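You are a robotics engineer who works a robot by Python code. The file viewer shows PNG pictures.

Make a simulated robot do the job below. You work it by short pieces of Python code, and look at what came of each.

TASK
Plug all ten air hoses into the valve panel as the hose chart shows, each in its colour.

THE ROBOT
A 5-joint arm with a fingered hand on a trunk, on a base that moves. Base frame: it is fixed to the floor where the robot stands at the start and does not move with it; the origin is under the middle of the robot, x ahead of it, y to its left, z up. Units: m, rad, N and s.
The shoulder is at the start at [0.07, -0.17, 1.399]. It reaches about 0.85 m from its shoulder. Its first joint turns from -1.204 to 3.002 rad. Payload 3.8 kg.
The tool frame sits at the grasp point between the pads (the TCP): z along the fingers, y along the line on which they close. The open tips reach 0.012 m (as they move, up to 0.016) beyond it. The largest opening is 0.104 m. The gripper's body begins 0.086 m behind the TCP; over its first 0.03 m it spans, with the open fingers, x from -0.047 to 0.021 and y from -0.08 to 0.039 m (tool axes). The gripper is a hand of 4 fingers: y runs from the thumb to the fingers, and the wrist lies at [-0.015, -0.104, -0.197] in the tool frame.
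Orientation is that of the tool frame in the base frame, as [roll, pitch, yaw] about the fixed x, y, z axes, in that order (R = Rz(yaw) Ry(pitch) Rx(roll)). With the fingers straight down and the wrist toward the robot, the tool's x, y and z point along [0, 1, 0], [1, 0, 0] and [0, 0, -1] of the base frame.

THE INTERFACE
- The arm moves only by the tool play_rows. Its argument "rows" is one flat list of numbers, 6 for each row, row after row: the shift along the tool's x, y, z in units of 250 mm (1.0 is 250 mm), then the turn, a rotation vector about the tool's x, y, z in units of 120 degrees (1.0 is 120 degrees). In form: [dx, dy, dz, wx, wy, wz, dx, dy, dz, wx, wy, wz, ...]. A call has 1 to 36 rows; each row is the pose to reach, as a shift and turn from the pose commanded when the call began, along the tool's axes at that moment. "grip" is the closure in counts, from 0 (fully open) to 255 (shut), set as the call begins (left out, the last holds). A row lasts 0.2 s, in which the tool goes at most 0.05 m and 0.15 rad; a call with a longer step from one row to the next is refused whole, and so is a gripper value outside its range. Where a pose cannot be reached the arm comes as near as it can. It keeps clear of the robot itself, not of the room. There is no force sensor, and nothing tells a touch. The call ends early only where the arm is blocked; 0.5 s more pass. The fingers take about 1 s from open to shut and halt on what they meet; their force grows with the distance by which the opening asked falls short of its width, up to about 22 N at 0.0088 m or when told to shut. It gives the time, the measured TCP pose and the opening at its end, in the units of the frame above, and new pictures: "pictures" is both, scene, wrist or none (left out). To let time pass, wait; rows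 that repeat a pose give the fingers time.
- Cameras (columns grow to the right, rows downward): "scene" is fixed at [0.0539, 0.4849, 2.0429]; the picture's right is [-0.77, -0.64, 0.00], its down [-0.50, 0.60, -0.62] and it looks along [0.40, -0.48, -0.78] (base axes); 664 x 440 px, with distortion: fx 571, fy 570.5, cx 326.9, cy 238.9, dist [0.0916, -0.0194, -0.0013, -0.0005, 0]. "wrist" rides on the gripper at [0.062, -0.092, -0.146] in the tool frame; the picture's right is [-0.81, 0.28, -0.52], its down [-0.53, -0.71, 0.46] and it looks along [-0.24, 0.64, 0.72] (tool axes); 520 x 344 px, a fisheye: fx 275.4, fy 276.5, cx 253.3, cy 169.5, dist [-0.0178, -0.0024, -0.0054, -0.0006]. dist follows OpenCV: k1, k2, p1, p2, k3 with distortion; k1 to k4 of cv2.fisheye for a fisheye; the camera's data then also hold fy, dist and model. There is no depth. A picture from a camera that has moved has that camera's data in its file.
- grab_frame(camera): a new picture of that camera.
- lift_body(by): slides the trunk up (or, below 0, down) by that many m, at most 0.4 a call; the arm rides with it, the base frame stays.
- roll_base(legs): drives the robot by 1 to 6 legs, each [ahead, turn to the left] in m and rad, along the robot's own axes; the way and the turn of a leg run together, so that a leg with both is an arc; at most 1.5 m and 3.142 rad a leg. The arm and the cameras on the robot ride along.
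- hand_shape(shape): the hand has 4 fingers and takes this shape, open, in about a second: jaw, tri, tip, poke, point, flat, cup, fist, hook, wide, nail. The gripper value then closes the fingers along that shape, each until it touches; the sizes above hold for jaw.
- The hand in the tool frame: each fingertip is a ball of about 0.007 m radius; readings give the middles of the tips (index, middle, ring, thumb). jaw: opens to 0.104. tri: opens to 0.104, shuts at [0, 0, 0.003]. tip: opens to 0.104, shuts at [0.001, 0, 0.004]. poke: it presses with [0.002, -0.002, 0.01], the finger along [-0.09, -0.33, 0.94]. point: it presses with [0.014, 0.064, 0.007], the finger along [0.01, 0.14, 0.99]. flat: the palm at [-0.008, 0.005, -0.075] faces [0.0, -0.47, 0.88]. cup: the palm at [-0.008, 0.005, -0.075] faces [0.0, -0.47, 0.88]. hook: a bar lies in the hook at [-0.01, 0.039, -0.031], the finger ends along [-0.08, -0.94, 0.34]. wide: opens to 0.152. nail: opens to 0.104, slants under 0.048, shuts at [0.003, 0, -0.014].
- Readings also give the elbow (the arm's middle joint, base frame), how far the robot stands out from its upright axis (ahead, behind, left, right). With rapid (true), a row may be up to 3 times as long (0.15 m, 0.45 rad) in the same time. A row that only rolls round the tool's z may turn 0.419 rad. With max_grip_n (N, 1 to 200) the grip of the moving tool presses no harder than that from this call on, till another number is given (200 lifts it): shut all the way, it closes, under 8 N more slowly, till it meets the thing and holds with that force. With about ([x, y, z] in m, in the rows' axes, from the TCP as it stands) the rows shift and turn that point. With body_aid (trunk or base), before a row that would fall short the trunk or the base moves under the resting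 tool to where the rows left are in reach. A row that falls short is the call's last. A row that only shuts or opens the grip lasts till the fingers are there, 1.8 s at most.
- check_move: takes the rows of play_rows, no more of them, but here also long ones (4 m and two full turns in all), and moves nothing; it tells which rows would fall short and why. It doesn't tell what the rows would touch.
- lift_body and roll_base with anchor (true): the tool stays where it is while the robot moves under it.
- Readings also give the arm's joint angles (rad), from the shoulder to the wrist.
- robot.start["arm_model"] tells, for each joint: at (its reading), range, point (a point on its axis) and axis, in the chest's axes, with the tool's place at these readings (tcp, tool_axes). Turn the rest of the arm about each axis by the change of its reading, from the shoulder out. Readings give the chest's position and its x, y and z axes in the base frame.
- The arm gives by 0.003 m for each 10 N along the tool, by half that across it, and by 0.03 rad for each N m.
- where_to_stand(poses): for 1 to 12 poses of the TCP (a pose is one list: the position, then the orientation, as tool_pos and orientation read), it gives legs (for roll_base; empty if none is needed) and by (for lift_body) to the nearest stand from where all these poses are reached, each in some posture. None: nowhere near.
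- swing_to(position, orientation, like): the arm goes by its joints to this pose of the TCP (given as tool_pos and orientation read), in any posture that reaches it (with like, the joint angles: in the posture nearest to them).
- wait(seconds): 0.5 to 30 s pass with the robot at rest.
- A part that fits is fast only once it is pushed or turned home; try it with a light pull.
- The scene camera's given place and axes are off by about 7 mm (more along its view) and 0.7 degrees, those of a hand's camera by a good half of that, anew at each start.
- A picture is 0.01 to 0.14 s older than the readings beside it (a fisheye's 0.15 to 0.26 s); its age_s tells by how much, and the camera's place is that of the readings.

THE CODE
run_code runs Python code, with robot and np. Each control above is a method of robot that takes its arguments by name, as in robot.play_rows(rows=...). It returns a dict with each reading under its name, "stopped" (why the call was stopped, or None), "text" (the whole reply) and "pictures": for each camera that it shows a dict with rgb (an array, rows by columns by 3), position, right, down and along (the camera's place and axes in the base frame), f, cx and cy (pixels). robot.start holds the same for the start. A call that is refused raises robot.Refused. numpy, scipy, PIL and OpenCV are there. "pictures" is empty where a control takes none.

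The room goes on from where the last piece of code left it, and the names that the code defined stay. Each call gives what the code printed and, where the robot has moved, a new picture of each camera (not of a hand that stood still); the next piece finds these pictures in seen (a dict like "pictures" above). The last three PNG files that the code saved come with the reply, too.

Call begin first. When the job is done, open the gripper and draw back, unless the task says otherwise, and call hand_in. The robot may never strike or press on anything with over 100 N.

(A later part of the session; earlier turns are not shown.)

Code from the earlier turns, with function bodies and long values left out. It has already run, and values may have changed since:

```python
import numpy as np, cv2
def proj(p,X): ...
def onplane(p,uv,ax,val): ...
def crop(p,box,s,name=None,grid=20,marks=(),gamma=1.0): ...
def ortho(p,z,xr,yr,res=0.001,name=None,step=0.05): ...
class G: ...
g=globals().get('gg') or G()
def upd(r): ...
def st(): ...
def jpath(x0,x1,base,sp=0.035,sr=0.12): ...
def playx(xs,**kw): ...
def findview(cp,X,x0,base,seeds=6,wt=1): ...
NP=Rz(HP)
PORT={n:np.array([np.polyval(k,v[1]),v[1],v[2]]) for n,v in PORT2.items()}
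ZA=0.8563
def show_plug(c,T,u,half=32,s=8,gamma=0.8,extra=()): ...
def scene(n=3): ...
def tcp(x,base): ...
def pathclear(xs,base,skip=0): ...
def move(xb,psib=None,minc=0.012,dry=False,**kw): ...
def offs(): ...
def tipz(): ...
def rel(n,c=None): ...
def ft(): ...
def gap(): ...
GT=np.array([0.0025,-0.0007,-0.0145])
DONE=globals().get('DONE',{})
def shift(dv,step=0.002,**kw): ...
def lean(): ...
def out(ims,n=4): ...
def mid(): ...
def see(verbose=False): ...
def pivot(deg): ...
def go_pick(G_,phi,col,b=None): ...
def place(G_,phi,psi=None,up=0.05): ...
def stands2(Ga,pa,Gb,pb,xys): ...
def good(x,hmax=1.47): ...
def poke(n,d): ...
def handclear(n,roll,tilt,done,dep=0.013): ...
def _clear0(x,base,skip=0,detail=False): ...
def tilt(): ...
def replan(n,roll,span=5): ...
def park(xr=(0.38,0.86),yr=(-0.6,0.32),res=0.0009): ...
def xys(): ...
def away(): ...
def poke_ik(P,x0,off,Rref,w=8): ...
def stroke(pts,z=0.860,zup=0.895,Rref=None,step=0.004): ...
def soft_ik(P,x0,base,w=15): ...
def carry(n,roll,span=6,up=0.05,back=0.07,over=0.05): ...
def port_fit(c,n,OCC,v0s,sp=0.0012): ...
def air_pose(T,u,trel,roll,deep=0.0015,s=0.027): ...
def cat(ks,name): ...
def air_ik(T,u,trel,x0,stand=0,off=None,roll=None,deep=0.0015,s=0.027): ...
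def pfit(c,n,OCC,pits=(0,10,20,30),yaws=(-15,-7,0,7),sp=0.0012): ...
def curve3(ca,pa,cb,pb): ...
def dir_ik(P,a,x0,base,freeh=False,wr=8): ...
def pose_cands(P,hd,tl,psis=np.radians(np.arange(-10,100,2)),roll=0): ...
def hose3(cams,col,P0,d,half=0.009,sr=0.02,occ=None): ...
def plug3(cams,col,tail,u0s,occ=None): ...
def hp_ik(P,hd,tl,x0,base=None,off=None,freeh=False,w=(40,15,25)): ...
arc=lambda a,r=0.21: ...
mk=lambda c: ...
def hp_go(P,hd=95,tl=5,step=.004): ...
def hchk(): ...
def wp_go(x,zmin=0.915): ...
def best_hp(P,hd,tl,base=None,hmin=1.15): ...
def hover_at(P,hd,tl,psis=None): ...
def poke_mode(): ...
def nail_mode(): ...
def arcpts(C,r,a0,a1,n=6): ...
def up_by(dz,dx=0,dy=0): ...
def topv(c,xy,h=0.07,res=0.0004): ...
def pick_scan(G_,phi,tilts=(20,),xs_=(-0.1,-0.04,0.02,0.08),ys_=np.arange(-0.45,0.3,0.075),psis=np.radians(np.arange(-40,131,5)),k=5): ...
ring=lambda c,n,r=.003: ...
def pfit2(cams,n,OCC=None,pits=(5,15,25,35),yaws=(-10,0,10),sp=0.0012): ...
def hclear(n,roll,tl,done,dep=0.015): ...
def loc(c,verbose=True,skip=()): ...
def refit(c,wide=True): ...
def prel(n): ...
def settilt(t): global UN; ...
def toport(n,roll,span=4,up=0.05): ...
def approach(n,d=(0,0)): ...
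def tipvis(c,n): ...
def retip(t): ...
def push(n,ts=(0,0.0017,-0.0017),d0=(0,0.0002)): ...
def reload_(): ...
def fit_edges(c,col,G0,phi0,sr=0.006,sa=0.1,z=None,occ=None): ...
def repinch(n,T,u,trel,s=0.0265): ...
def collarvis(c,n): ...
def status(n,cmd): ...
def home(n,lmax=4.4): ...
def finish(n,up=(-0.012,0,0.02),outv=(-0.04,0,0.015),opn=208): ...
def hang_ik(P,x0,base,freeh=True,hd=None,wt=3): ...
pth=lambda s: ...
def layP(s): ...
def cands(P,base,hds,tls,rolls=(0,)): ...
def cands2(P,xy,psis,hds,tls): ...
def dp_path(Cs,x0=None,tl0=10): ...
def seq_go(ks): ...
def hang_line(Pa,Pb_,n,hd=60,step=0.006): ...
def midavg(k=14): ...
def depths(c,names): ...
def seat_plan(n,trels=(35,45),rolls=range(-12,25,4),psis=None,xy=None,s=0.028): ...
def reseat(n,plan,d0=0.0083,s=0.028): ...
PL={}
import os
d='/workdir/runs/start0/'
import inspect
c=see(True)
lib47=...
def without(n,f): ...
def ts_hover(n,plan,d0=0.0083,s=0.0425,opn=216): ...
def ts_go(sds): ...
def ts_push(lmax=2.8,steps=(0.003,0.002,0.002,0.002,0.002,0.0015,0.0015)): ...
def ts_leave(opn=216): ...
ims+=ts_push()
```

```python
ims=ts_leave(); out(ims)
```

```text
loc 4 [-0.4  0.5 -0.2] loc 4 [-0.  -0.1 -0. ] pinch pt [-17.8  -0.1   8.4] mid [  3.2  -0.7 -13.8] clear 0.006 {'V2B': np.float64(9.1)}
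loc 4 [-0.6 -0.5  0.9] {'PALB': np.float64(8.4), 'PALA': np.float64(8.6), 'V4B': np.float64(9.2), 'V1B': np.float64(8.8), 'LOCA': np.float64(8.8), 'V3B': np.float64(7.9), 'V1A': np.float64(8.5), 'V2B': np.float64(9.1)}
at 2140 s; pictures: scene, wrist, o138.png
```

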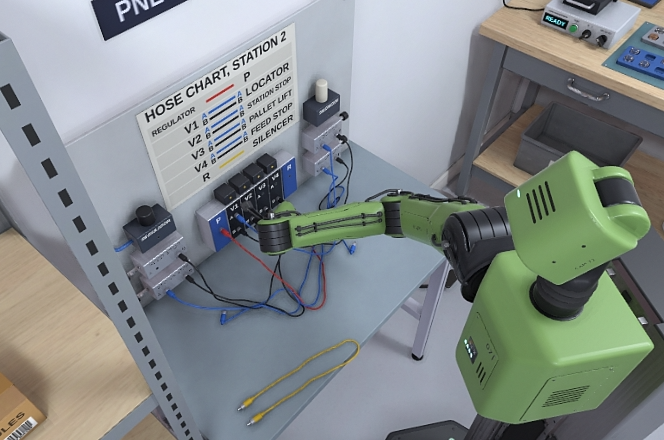

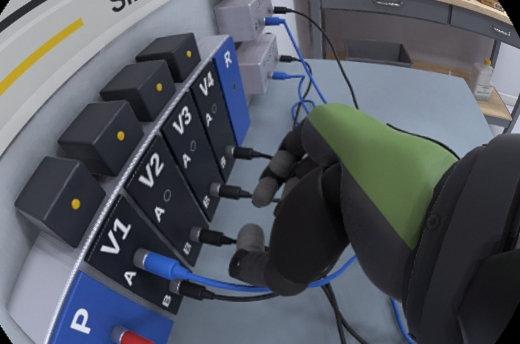

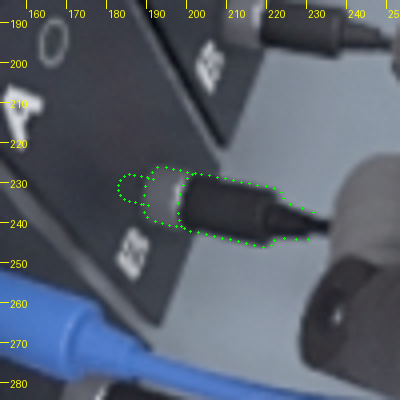

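```python
up_by(0.015,-0.005,0)
ims=ts_hover('V3B',PL['V3B'][0]); ims+=ts_go((0.026,0.012)); out(ims)
```

```text
move ltatla clear 0.039 box [ 0.74 -0.16  0.99] [ 0.74 -0.12  1.07]
loc 4 [ 0.2 -0.7 -0.2] {'V3B': np.float64(8.1)}
loc 3 [ 0.2 -0.4 -0.1] loc 4 [ 0.2 -0.2  0. ] pinch pt [-3.4 -0.6 -2.6] mid [  3.2  -0.7 -13.8] clear 0.016 {'V3B': np.float64(8.1)}
at 2153 s; pictures: scene, wrist, o139.png
```

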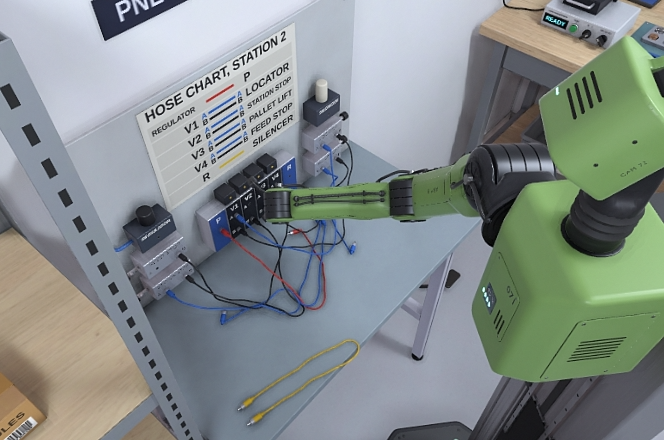

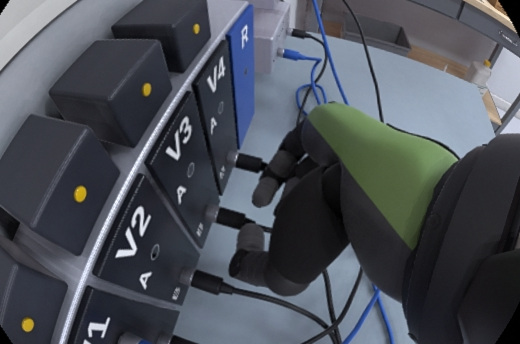

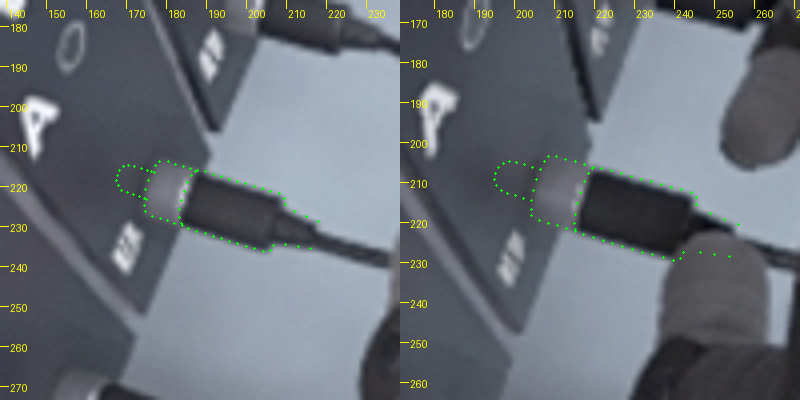

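```python
ims=ts_go((0.0,)); ims+=ts_push(); ims+=ts_leave(); out(ims)
```

```text
loc 4 [-0.7 -0.3 -0.5] pinch pt [  1.8  -0.5 -13.5] mid [  3.2  -0.7 -13.8] clear 0.009 {'V3B': np.float64(8.1)}
idx [  4.5   7.2 -14.4] th [  3.   -9.2 -16.4] gap 16.6 {'V3B': np.float64(8.2)} lean -0.1
cmd 3.0 hand [ 8.5  0.  -1.2] depth 8.5 lean 0.8 gap 15.4
cmd 5.0 hand [ 8.6 -0.1 -1.1] depth 8.5 lean 1.3 gap 15.4
cmd 7.0 hand [ 9.1 -0.6 -1.3] depth 8.8 lean 1.9 gap 15.4
cmd 9.0 hand [ 9.2 -0.6 -1.1] depth 8.9 lean 2.5 gap 15.4
cmd 11.0 hand [ 9.3 -0.7 -1.3] depth 8.9 lean 3.0 gap 15.4
loc 3 [ 0.2 -0.5  0.1] loc 3 [0.5 0.3 0.3] pinch pt [-13.4  -0.5  12.3] mid [  2.9  -0.6 -14.1] clear 0.018 {'V3B': np.float64(9.0)}
loc 4 [-0.3 -0.4 -0.2] {'PALB': np.float64(8.3), 'PALA': np.float64(8.6), 'V4B': np.float64(8.6), 'LOCA': np.float64(8.6), 'V2B': np.float64(9.1), 'V3B': np.float64(9.0)}
at 2170 s; pictures: scene, wrist, o140.png
```

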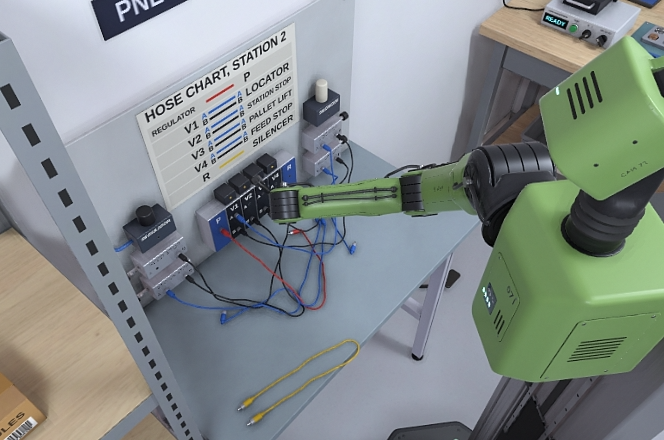

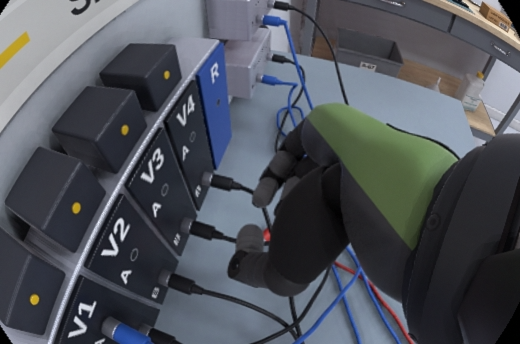

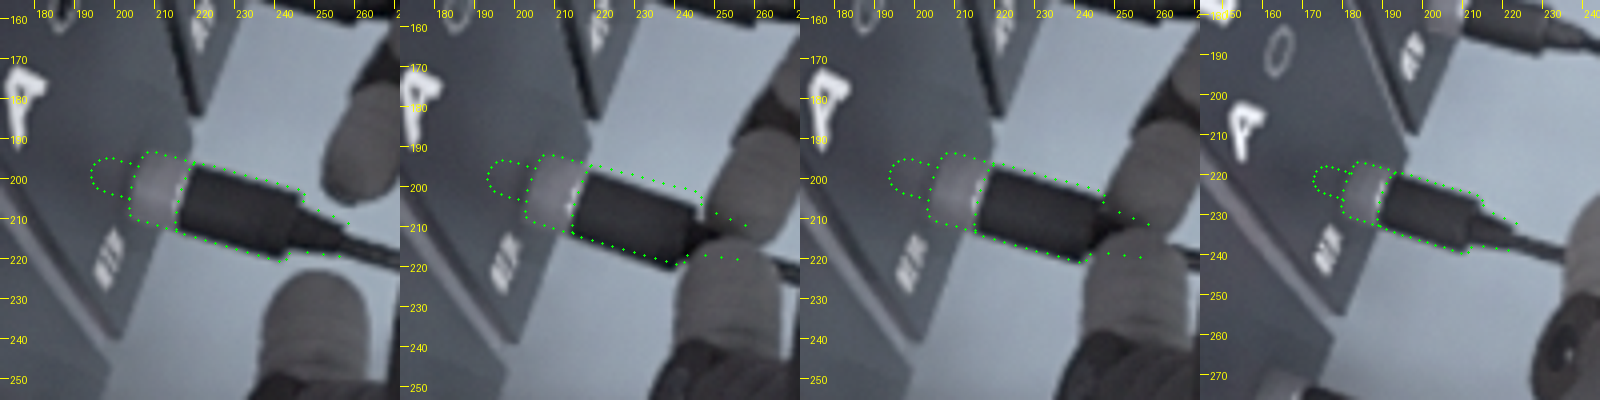

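```python
up_by(0.05,-0.015,0)
ims=ts_hover('V1A',PL['V1A'][0],d0=0.0086); ims+=ts_go((0.026,0.012)); out(ims)
```

```text
move tal clear 0.040 box [ 0.72 -0.16  1.04] [ 0.74 -0.07  1.08]
loc: no ports
{'V1A': np.float64(6.3)}
loc 1 [-0.5  0.5 -0.3] loc 1 [-0.  -0.8  0.3] pinch pt [-3.5 -1.4 -3.6] mid [  2.9  -0.6 -14.1] clear 0.033 {'V1A': np.float64(7.9)}
at 2178 s; pictures: scene, wrist, o141.png
```

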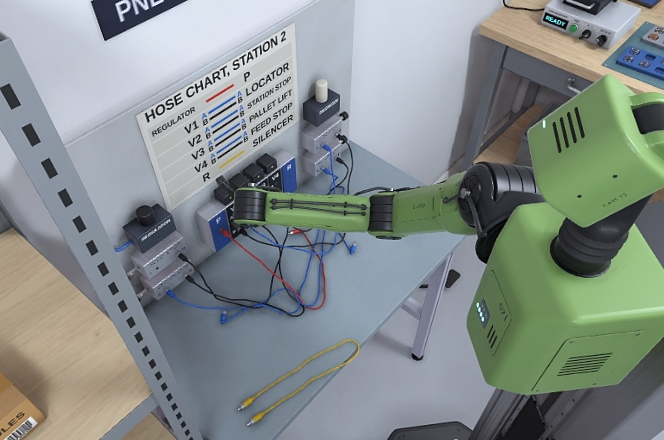

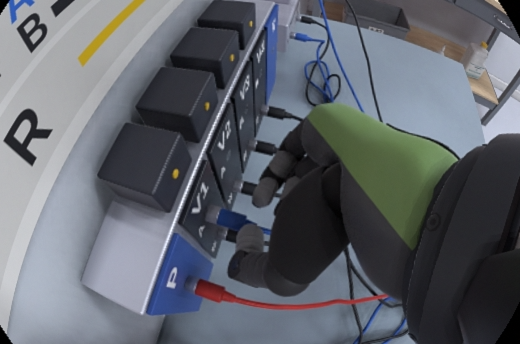

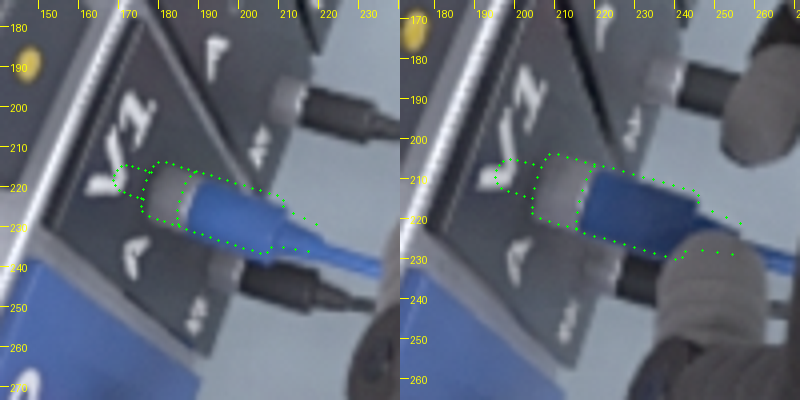

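```python
ims=ts_go((0.0,)); ims+=ts_push(); ims+=ts_leave(); out(ims)
```

```text
loc: no ports
pinch pt [  2.   -0.9 -14. ] mid [  2.9  -0.6 -14.1] clear 0.023 {'V1A': np.float64(7.2)}
idx [  3.6   6.1 -12. ] th [  3.7  -9.2 -15.6] gap 15.7 {'V1A': np.float64(8.2)} lean 0.2
cmd 3.0 hand [8.7 0.4 0.4] depth 8.4 lean 1.1 gap 15.6
cmd 5.0 hand [9.1 0.6 0.4] depth 8.3 lean 1.5 gap 15.6
cmd 7.0 hand [10.5  0.4  1.1] depth 9.2 lean 1.9 gap 15.2
cmd 9.0 hand [11.  -0.1  0.8] depth 9.2 lean 2.3 gap 15.2
cmd 11.0 hand [11.  -0.7  0.4] depth 8.7 lean 2.9 gap 15.8
loc 1 [-0.1  0.4 -0.2] loc 1 [-0.7  0.9 -0.5] pinch pt [-12.4  -0.1  12. ] mid [  2.7   0.3 -14.1] clear 0.037 {'V1A': np.float64(9.2)}
loc 3 [-0.7 -0.3  0. ] {'PALB': np.float64(8.5), 'PALA': np.float64(8.6), 'V4B': np.float64(8.1), 'V1B': np.float64(8.8), 'P': np.float64(9.0), 'V2B': np.float64(9.1), 'V3B': np.float64(8.7), 'V1A': np.float64(9.1)}
at 2196 s; pictures: scene, wrist, o142.png
```

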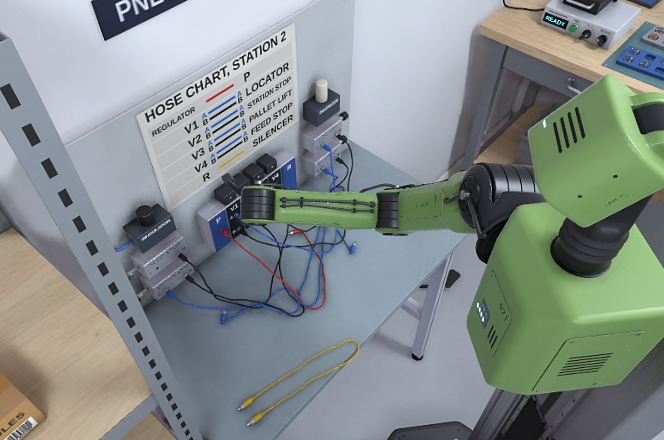

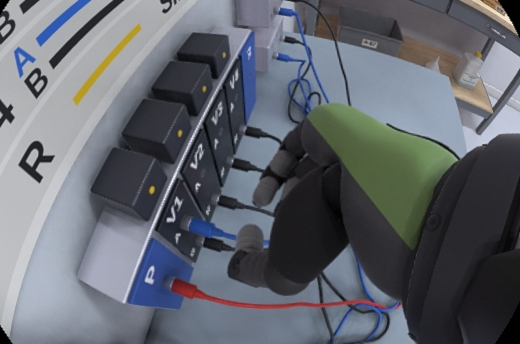

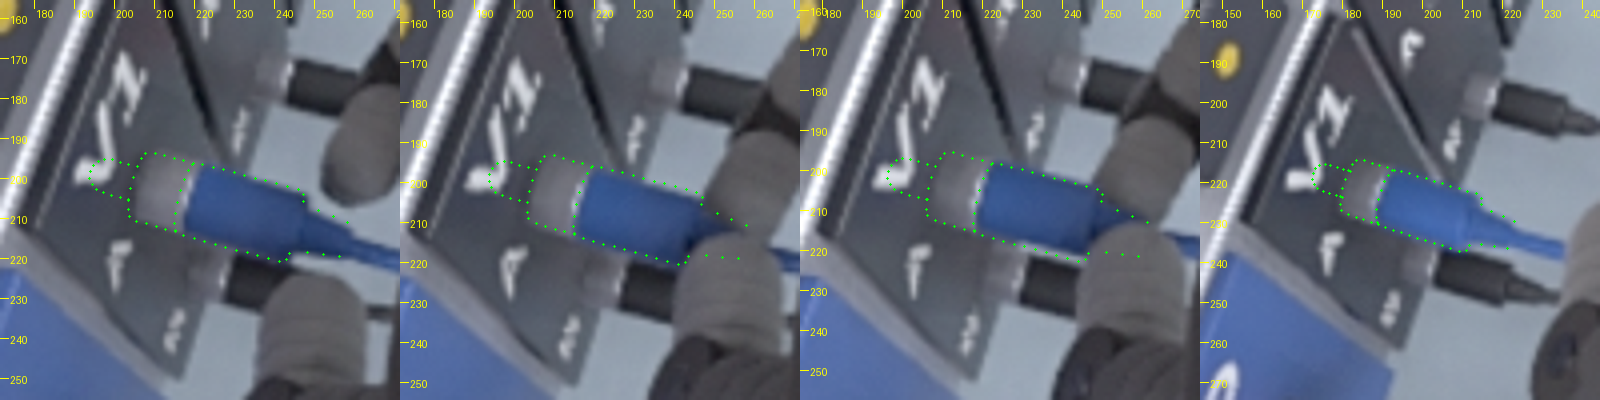

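```python
for m in ('V4B','V1B'):
    PL[m]=seat_plan(m,trels=(30,40,50),s=0.0425); print(m,[(round(a[0],2),round(a[1],2),a[3],a[4],a[5]) for a in PL[m][:3]])
up_by(0.01,-0.015,0)
ims=ts_hover('V4B',PL['V4B'][0],d0=0.0087); ims+=ts_go((0.026,0.012)); out(ims)
```

```text
V4B [(np.float64(0.73), np.float64(0.63), 40, 20, np.float64(0.0146)), (np.float64(0.75), np.float64(0.63), 50, 24, np.float64(0.0159)), (np.float64(0.75), np.float64(0.63), 50, 20, np.float64(0.0141))]
V1B [(np.float64(1.94), np.float64(0.91), 30, 12, np.float64(0.0054)), (np.float64(1.96), np.float64(0.98), 40, 8, np.float64(0.0066)), (np.float64(2.09), np.float64(1.05), 40, 4, np.float64(0.0064))]
move tal clear 0.039 box [ 0.71 -0.21  0.98] [ 0.74 -0.14  1.05]
loc 3 [ 0.9 -0.1  0.3] {'V4B': np.float64(8.3)}
loc 3 [0.3 0.  0.2] loc 3 [ 0.  -0.3  0.2] pinch pt [-5.6 -0.5 -5.4] mid [  2.7   0.3 -14.1] clear 0.028 {'V4B': np.float64(8.3)}
at 2205 s; pictures: scene, wrist, o143.png
```

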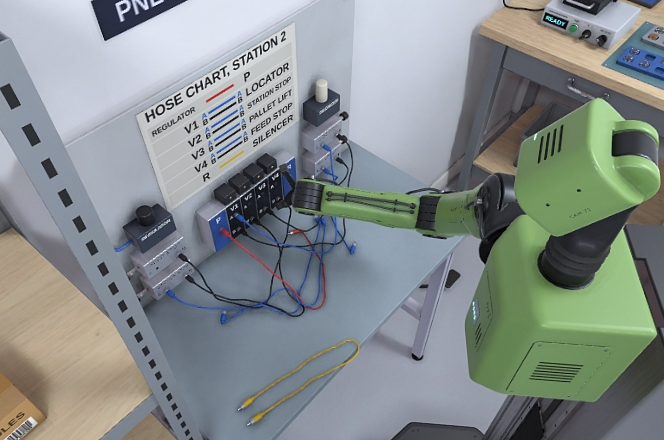

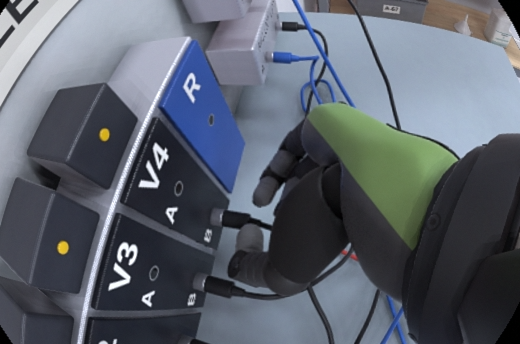

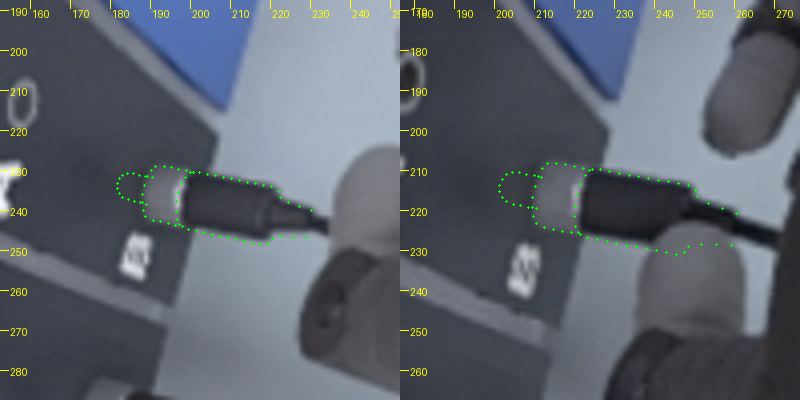

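```python
ims=ts_go((0.0,)); ims+=ts_push(); ims+=ts_leave(); out(ims)
```

```text
loc 3 [ 0.1 -0.2 -0.8] pinch pt [  1.5  -1.1 -13.6] mid [  2.7   0.3 -14.1] clear 0.018 {'V4B': np.float64(8.5)}
idx [  3.9   5.2 -13.3] th [  2.1  -9.8 -15.3] gap 15.2 {'V4B': np.float64(8.9)} lean 0.2
cmd 3.0 hand [ 7.8 -0.9  0.4] depth 8.9 lean 0.9 gap 15.2
cmd 5.0 hand [ 8.  -1.1  0.1] depth 8.8 lean 1.8 gap 17.6
cmd 7.0 hand [ 8.2 -1.2  0.1] depth 8.7 lean 2.3 gap 17.6
cmd 9.0 hand [ 8.3 -1.3  0.2] depth 9.3 lean 3.0 gap 17.7
loc 3 [ 0.1 -0.2 -0.2] loc 3 [-0.   0.6  0.2] pinch pt [-16.7  -0.5   8.9] mid [  2.9  -0.2 -14.8] clear 0.032 {'V4B': np.float64(9.1)}
loc 3 [-0.4 -0.2  0.2] {'PALB': np.float64(8.5), 'PALA': np.float64(8.5), 'LOCA': np.float64(8.9), 'V3B': np.float64(8.9), 'V4B': np.float64(9.3)}
at 2222 s; pictures: scene, wrist, o144.png
```

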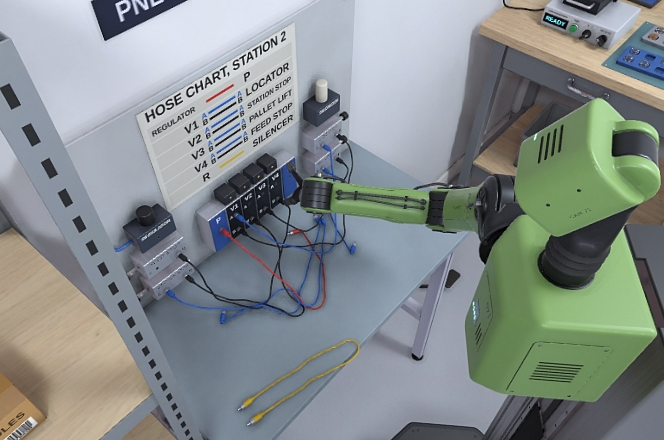

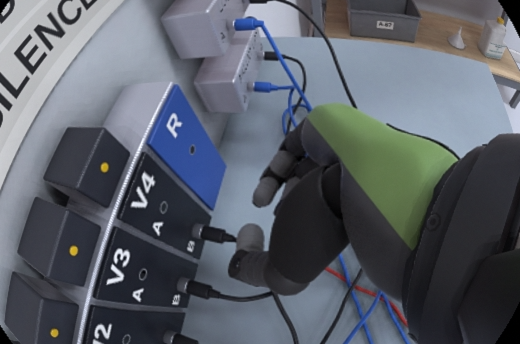

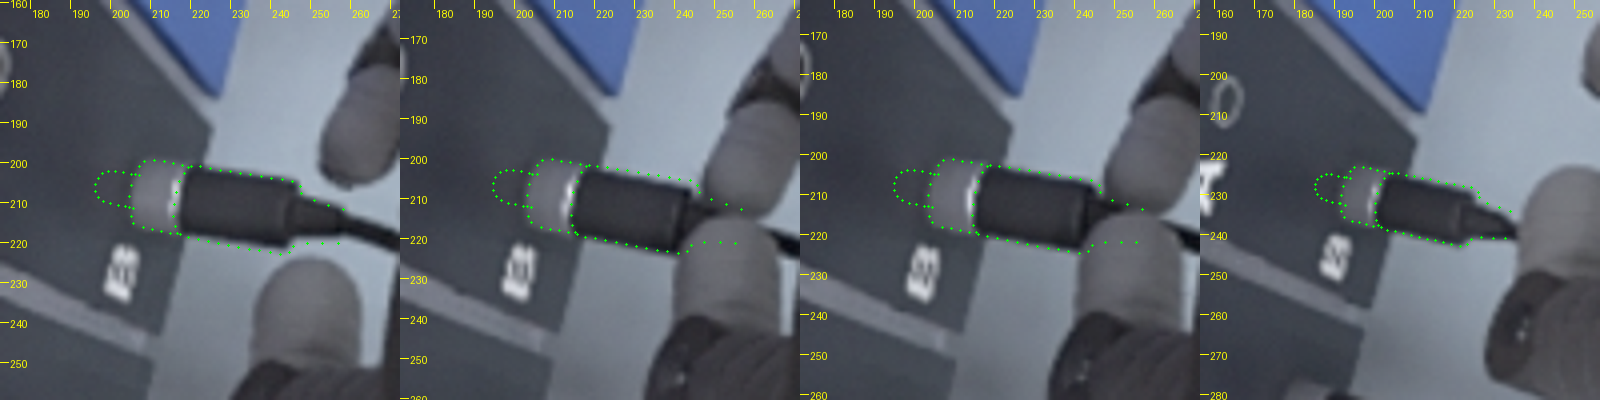

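```python
lib48='''
def lastpush(n,c,dep,s):
    for k in range(3):
        L=lean()-g.l0
        if L>3.0 or s>0.006 or gap()<0.017: break
        shift((0.0018,0,0.0002)); g.cmd+=0.0018; c,dep,s=status(n,g.cmd)
    return c,True
def home(n,lmax=4.4):
    if tilt()<19: pivot(24-tilt()); g.u0=g.uh.copy()
    wig=[(0,.0012,.0015),(0,-.002,0),(0,0,-.0025),(0,.002,0),(0,-.0006,.002)]
    for k,st_ in enumerate((0.003,0.003,0.002,0.002,0.002,0.002,0.002)):
        shift((st_,st_*.08,st_*.12)); g.cmd+=st_; c,dep,s=status(n,g.cmd); L=lean()-g.l0
        if dep>0.0074 and L>1.8: return lastpush(n,c,dep,s)
        if gap()<0.016 or (dep<0.003 and L>1.3): break
        if dep<0.0074 and (L>3.1 or s>0.0055):
            for dv in wig:
                shift(dv); c,dep,s=status(n,g.cmd)
                if dep>0.0074: return lastpush(n,c,dep,s)
            shift((0,-.0006,-.001))
        if s>0.0072 or L>lmax: break
    print('NO CLICK'); return c,False
'''
open(d+'lib48.py','w').write(lib48); exec(lib48)
up_by(0.04,-0.01,0); park(res=0.0008)
```

```text
at 2228 s; pictures: scene, wrist, o145.png
```

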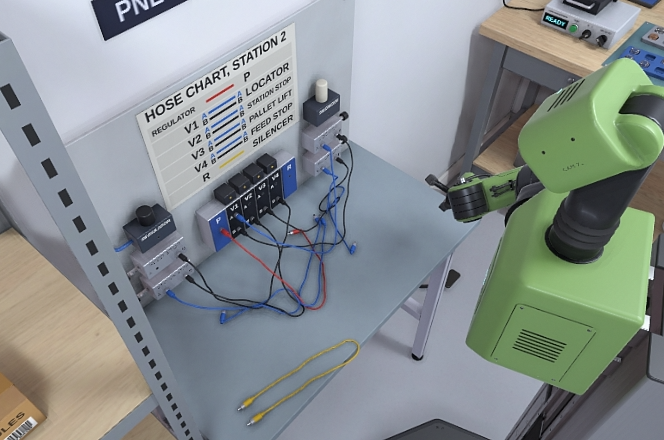

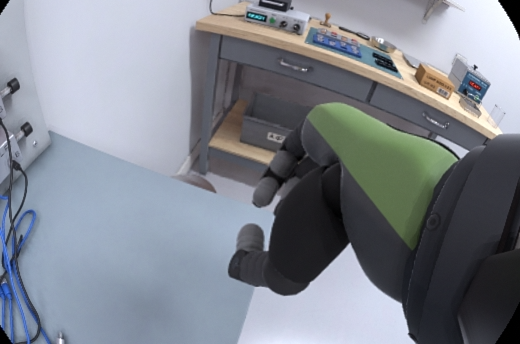

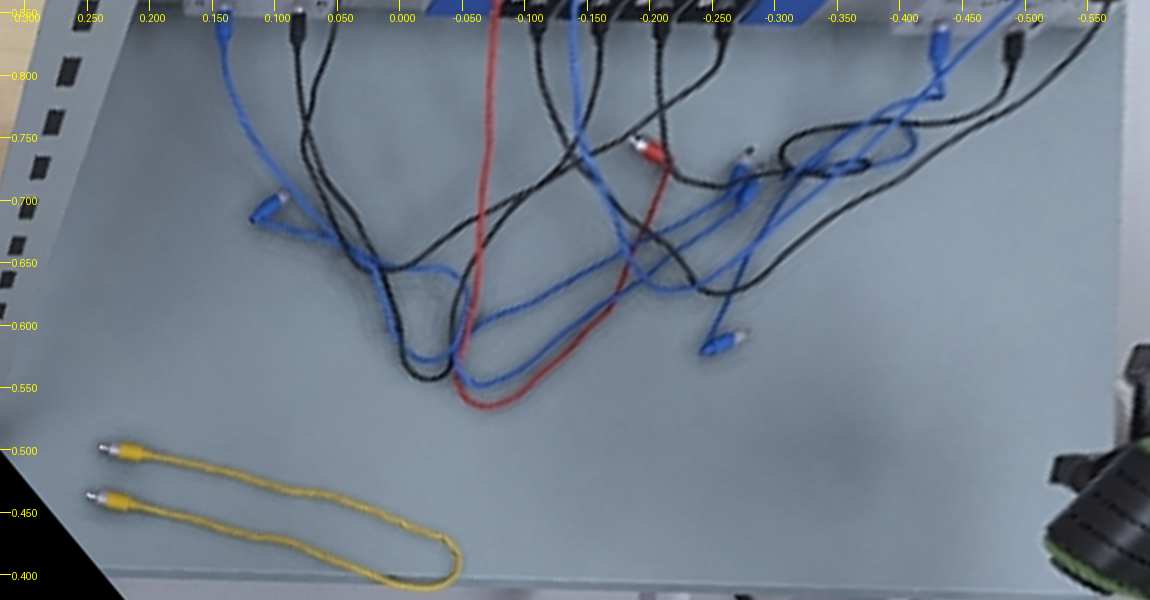

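```python
def view(cp,X,psi=None):
    b=g.base.copy()
    if psi is not None: b[2]=psi
    best=None
    for h in (g.x[5],1.48,1.4):
        x0=g.x.copy(); x0[5]=h; v=findview(np.array(cp),np.array(X),x0,b,seeds=5)
        if v and (best is None or v[0]<best[0]-0.01): best=v
    if best is None: raise Exception('no view')
    g.sp,g.sr=0.04,0.13; move(best[1],b[2]); return see()
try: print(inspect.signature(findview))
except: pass
c1=view((0.62,0.03,1.17),[(0.69,0.1,ZA),(0.56,-0.05,ZA),(0.66,-0.08,ZA)]); print(c1['position'])
out([ortho(c1,ZA,(0.5,0.8),(-0.2,0.18),0.00035,step=0.02)])
```

```text
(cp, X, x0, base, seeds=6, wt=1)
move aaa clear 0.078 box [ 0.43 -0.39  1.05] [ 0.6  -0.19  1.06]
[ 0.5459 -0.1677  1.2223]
at 2233 s; pictures: scene, wrist, o146.png
```

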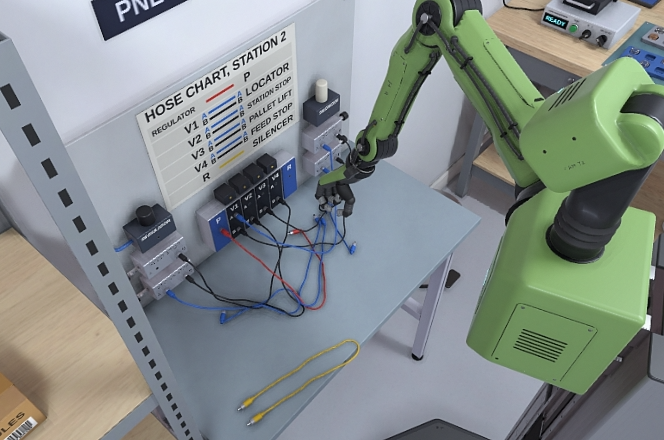

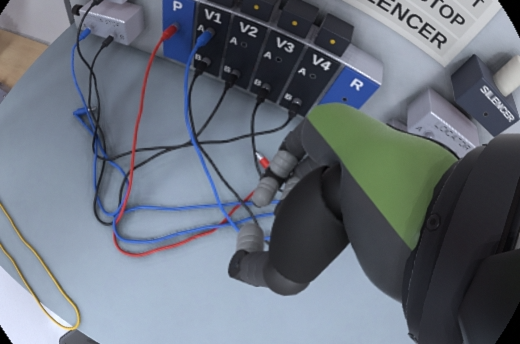

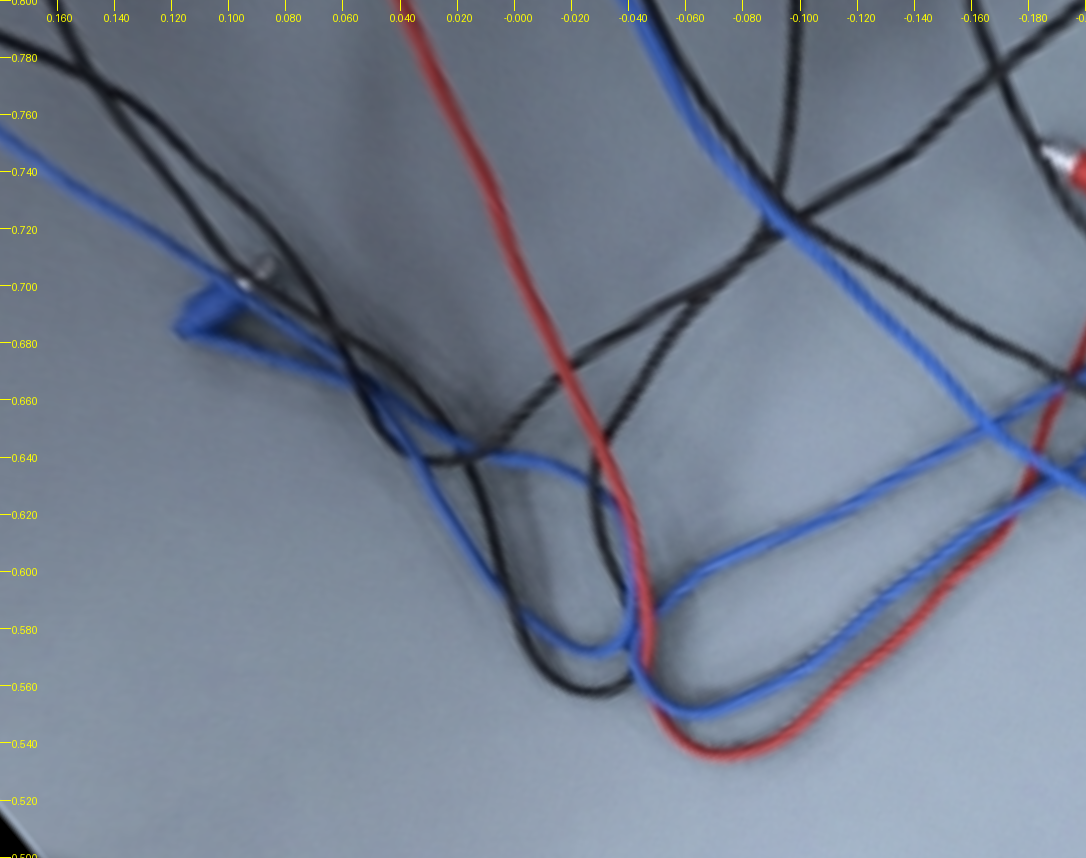

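```python
hover_at((0.575,-0.16,0.94),110,5,psis=np.radians(np.arange(0,70,8))); cA=see()
up_by(0.0,-0.02,0.07); cB=see()
out([crop(cA,(60,60,320,320),3.6,grid=20,gamma=.8),crop(cB,(100,60,360,320),3.6,grid=20,gamma=.8)]); print(cA['position'],cB['position'])
```

```text
hover 0.42 [-0.9   2.22  2.22 -0.62  2.33  1.26] [ 0.   0.   0.1 -0.1]
move latlat clear 0.072 box [ 0.57 -0.2   0.93] [ 0.6  -0.16  1.  ]
[ 0.4738 -0.1529  1.077 ] [ 0.5104 -0.0966  1.1079]
at 2241 s; pictures: scene, wrist, o147.png
```

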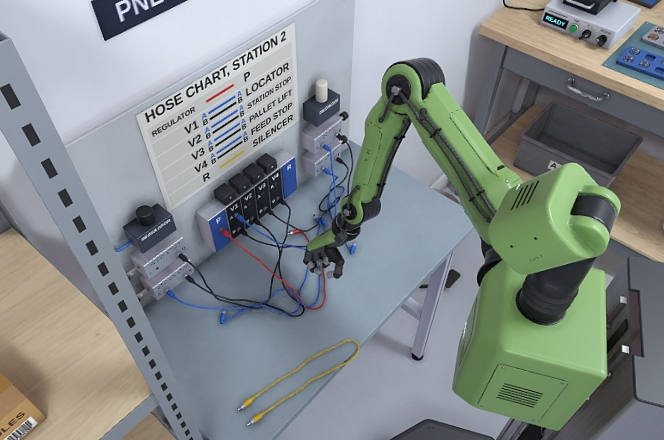

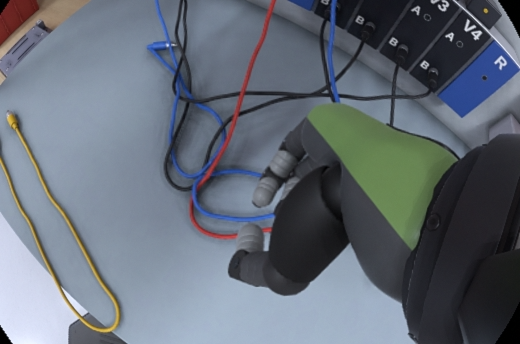

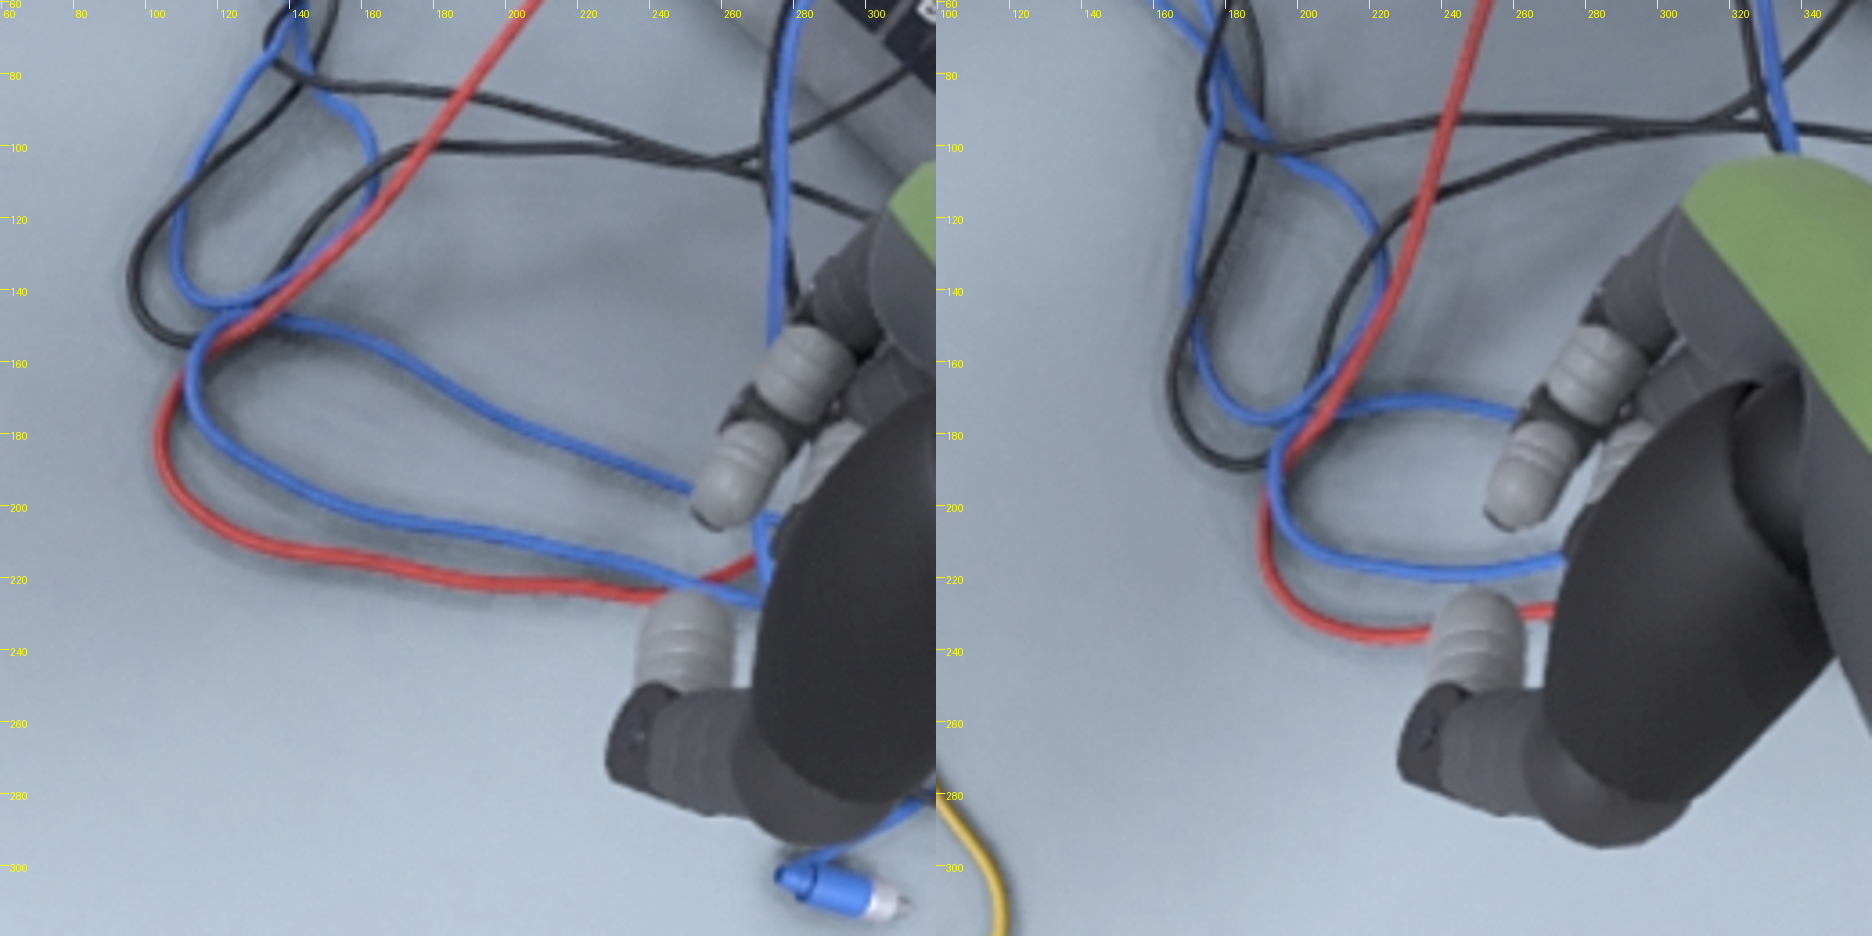

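```python
for uv,uv2 in (((113,170),(114,177)),((122,183),(130,188)),((140,194),(150,198)),((165,203),(175,205)),((200,209),(210,211)),((235,217),(245,220))):
    P=onplane(cA,uv,2,0.858); Q=onplane(cA,uv2,2,0.858)
    X,dd,sc=hose3([cA,cB,c1,g.S],'blue',P,Q-P,half=0.006,sr=0.012); print('blue',X,dd.round(2),sc)
for uv,uv2 in (((104,180),(105,188)),((120,207),(130,210)),((165,216),(175,218))):
    P=onplane(cA,uv,2,0.856); Q=onplane(cA,uv2,2,0.856)
    X,dd,sc=hose3([cA,cB,c1,g.S],'red',P,Q-P,half=0.006,sr=0.012); print('red',X,dd.round(2),sc)
```

```text
blue [ 0.5537 -0.0556  0.859 ] [-0.5  -0.86  0.1 ] 0.66
blue [ 0.5524 -0.0701  0.8578] [ 0.26 -0.97 -0.04] 0.71
blue [ 0.5593 -0.0875  0.8568] [ 0.43 -0.9  -0.02] 0.7
blue [ 0.5718 -0.1071  0.8542] [ 0.62 -0.78  0.  ] 0.68
blue [ 0.5932 -0.1312  0.8543] [ 0.63 -0.77  0.01] 0.47
blue [ 0.6138 -0.1591  0.8554] [ 0.61 -0.78 -0.09] 0.47
red [ 0.5417 -0.0578  0.8523] [-0.61 -0.79  0.04] 0.66
red [ 0.5391 -0.0846  0.8537] [ 0.35 -0.94 -0.02] 0.7
red [ 0.563  -0.1166  0.8562] [ 0.65 -0.76  0.05] 0.56
at 2241 s; pictures: none, as the robot has not moved
```

```python
print(GT)
HP_=np.array([0.5535,-0.069,0.8582])
upd(robot.play_rows(rows=[0]*6,grip=224))
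hover_at(HP_+[0,0,0.05],98,5,psis=g.base[2]+np.array([-.1,0,.1,.2])); see()
print(hp_go(HP_+[0,0,0.018],98,5,step=.008)); c=see(); print(tcp(g.x,g.base),g.pe+g.Re@GT,ft())
X,dd,sc=hose3([cA,cB,c],'blue',(0.5524,-0.0701,0.8578),(0.2,-0.97,0),half=0.006,sr=0.006); print(X,dd,sc)
out([crop(c,(170,140,320,290),5,grid=20,gamma=.8,marks=[proj(c,X)])])
```

```text
[ 0.0025 -0.0007 -0.0145]
hover 0.61 [-0.26  0.32  1.78 -0.93  0.68  1.45] [ 0.   0.  -0.2  0. ]
move latltalatlat clear 0.047 box [ 0.55 -0.19  0.91] [ 0.6  -0.07  1.01]
[ 0.   0.1 -1.1  0.4]
[ 0.5527 -0.0663  0.8784] [ 0.5537 -0.0689  0.8775] idx [  2.9  12.7 -13.1] th [  2.3 -14.4 -15.1] gap 27.2
[ 0.5532 -0.0699  0.8564] [ 0.2292 -0.9636 -0.1375] 0.66
at 2259 s; pictures: scene, wrist, o148.png
```

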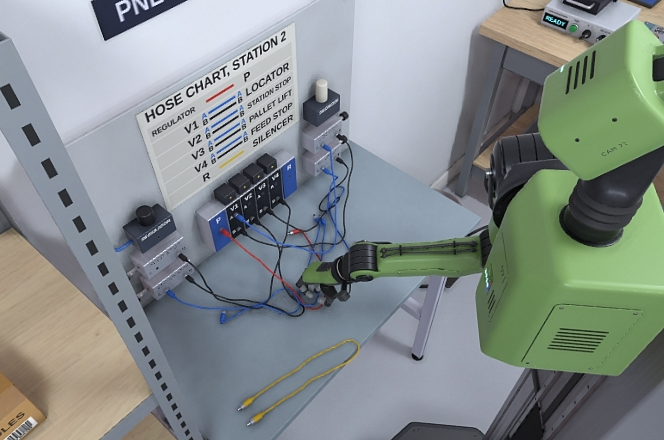

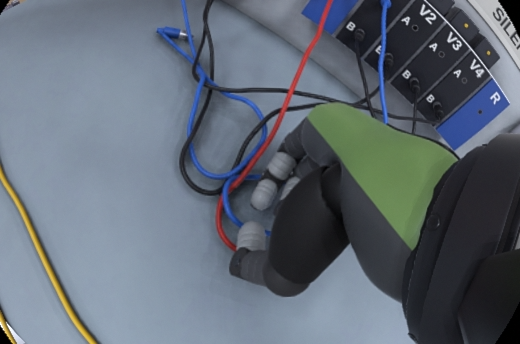

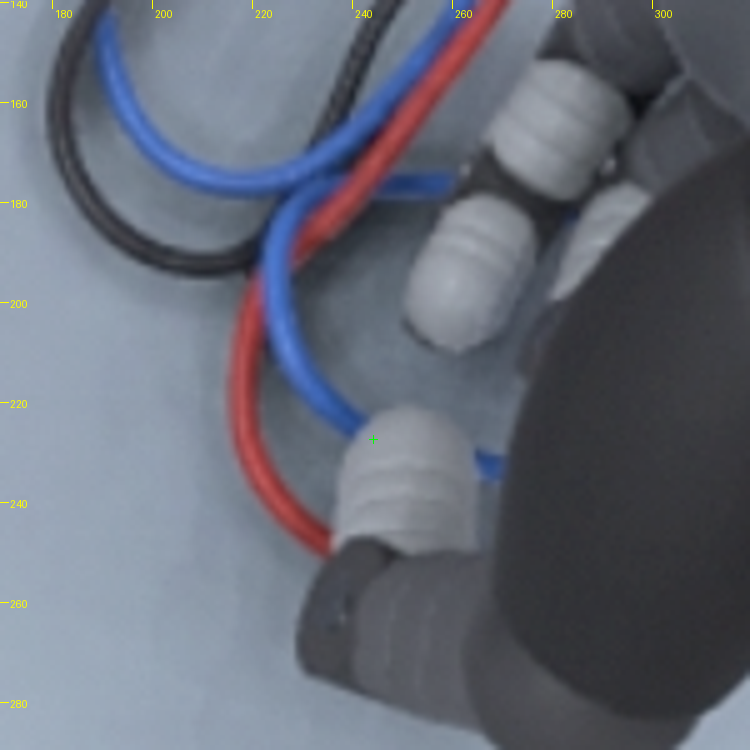

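```python
upd(robot.play_rows(rows=[0]*6*2,grip=234)); HP_=np.array([0.5555,-0.067,0.8565]); see()
hp_go(HP_+[0,0,0.009],95,5); see(); g.l0=lean(); hp_go(HP_,95,5,step=.003); c=see(); print(tipz(),ft(),lean()-g.l0); ims=[crop(c,(190,160,300,270),5,grid=20,gamma=.8)]
upd(robot.play_rows(rows=[0]*6*4,grip=255,max_grip_n=8)); c=see(); print(tipz(),ft()); ims.append(crop(c,(190,160,300,270),5,grid=20,gamma=.8))
hp_go(HP_+[-0.002,0,0.014],95,5,step=.003); c=see(); print(tipz(),ft()); ims.append(crop(c,(190,160,300,270),5,grid=20,gamma=.8)); out(ims)
```

```text
[0.8574, 0.8593] idx [  3.   10.9 -14. ] th [  1.5 -11.4 -16.1] gap 22.4 0.3
[0.8568, 0.8593] idx [  5.4   4.3 -12.9] th [  3.1  -9.4 -15.8] gap 14.2
[0.867, 0.8688] idx [  4.1   4.9 -13.4] th [  3.1  -9.5 -15.3] gap 14.6
at 2268 s; pictures: scene, wrist, o149.png
```

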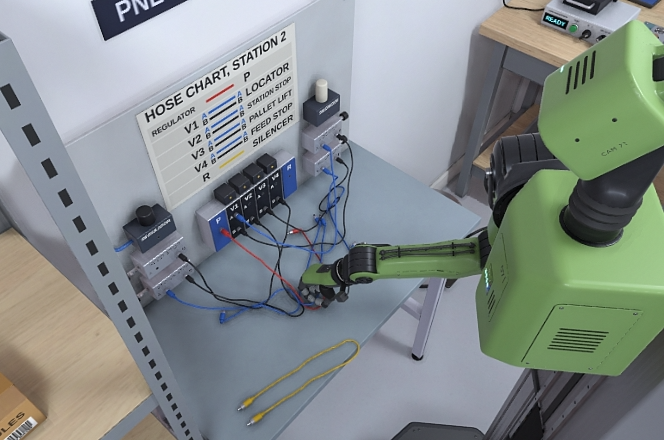

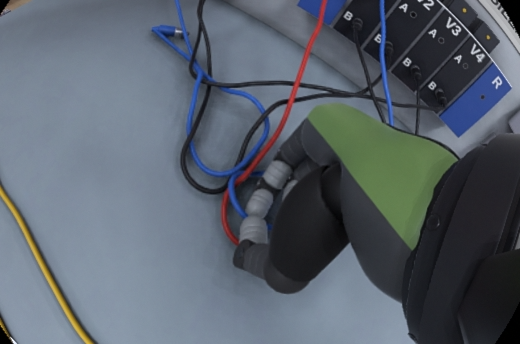

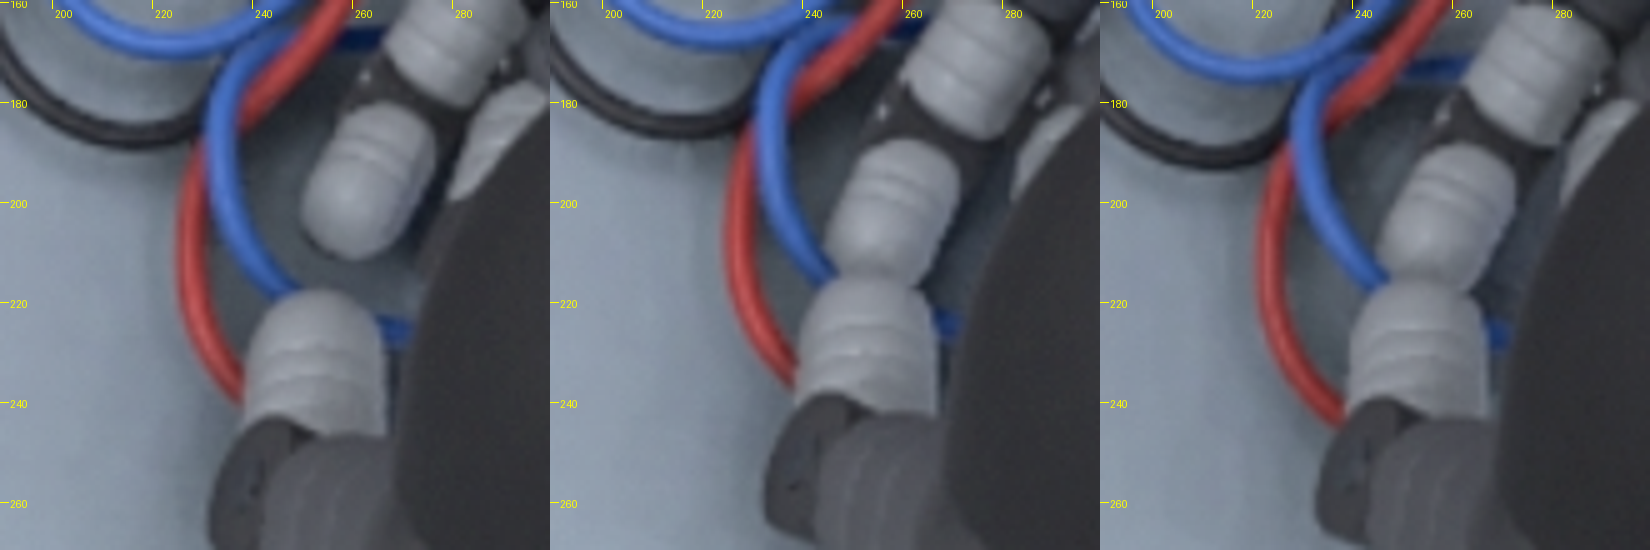

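```python
print(hp_go((0.52,-0.07,0.878),95,5,step=.006)); c=see(); print(ft()); ims=[crop(c,(100,60,400,330),2.5,grid=20,gamma=.8)]
print(hp_go((0.475,-0.085,0.878),95,5,step=.008)); c=see(); print(ft()); ims.append(crop(c,(100,30,400,300),2.5,grid=20,gamma=.8)); out(ims)
```

```text
[ 0.   0.4 -5.1  1.8]
idx [  4.1   4.9 -13.4] th [  3.1  -9.5 -15.3] gap 14.6
[ 0.   0.6 -7.2  2.7]
idx [  4.1   4.9 -13.4] th [  3.1  -9.5 -15.3] gap 14.6
at 2272 s; pictures: scene, wrist, o150.png
```

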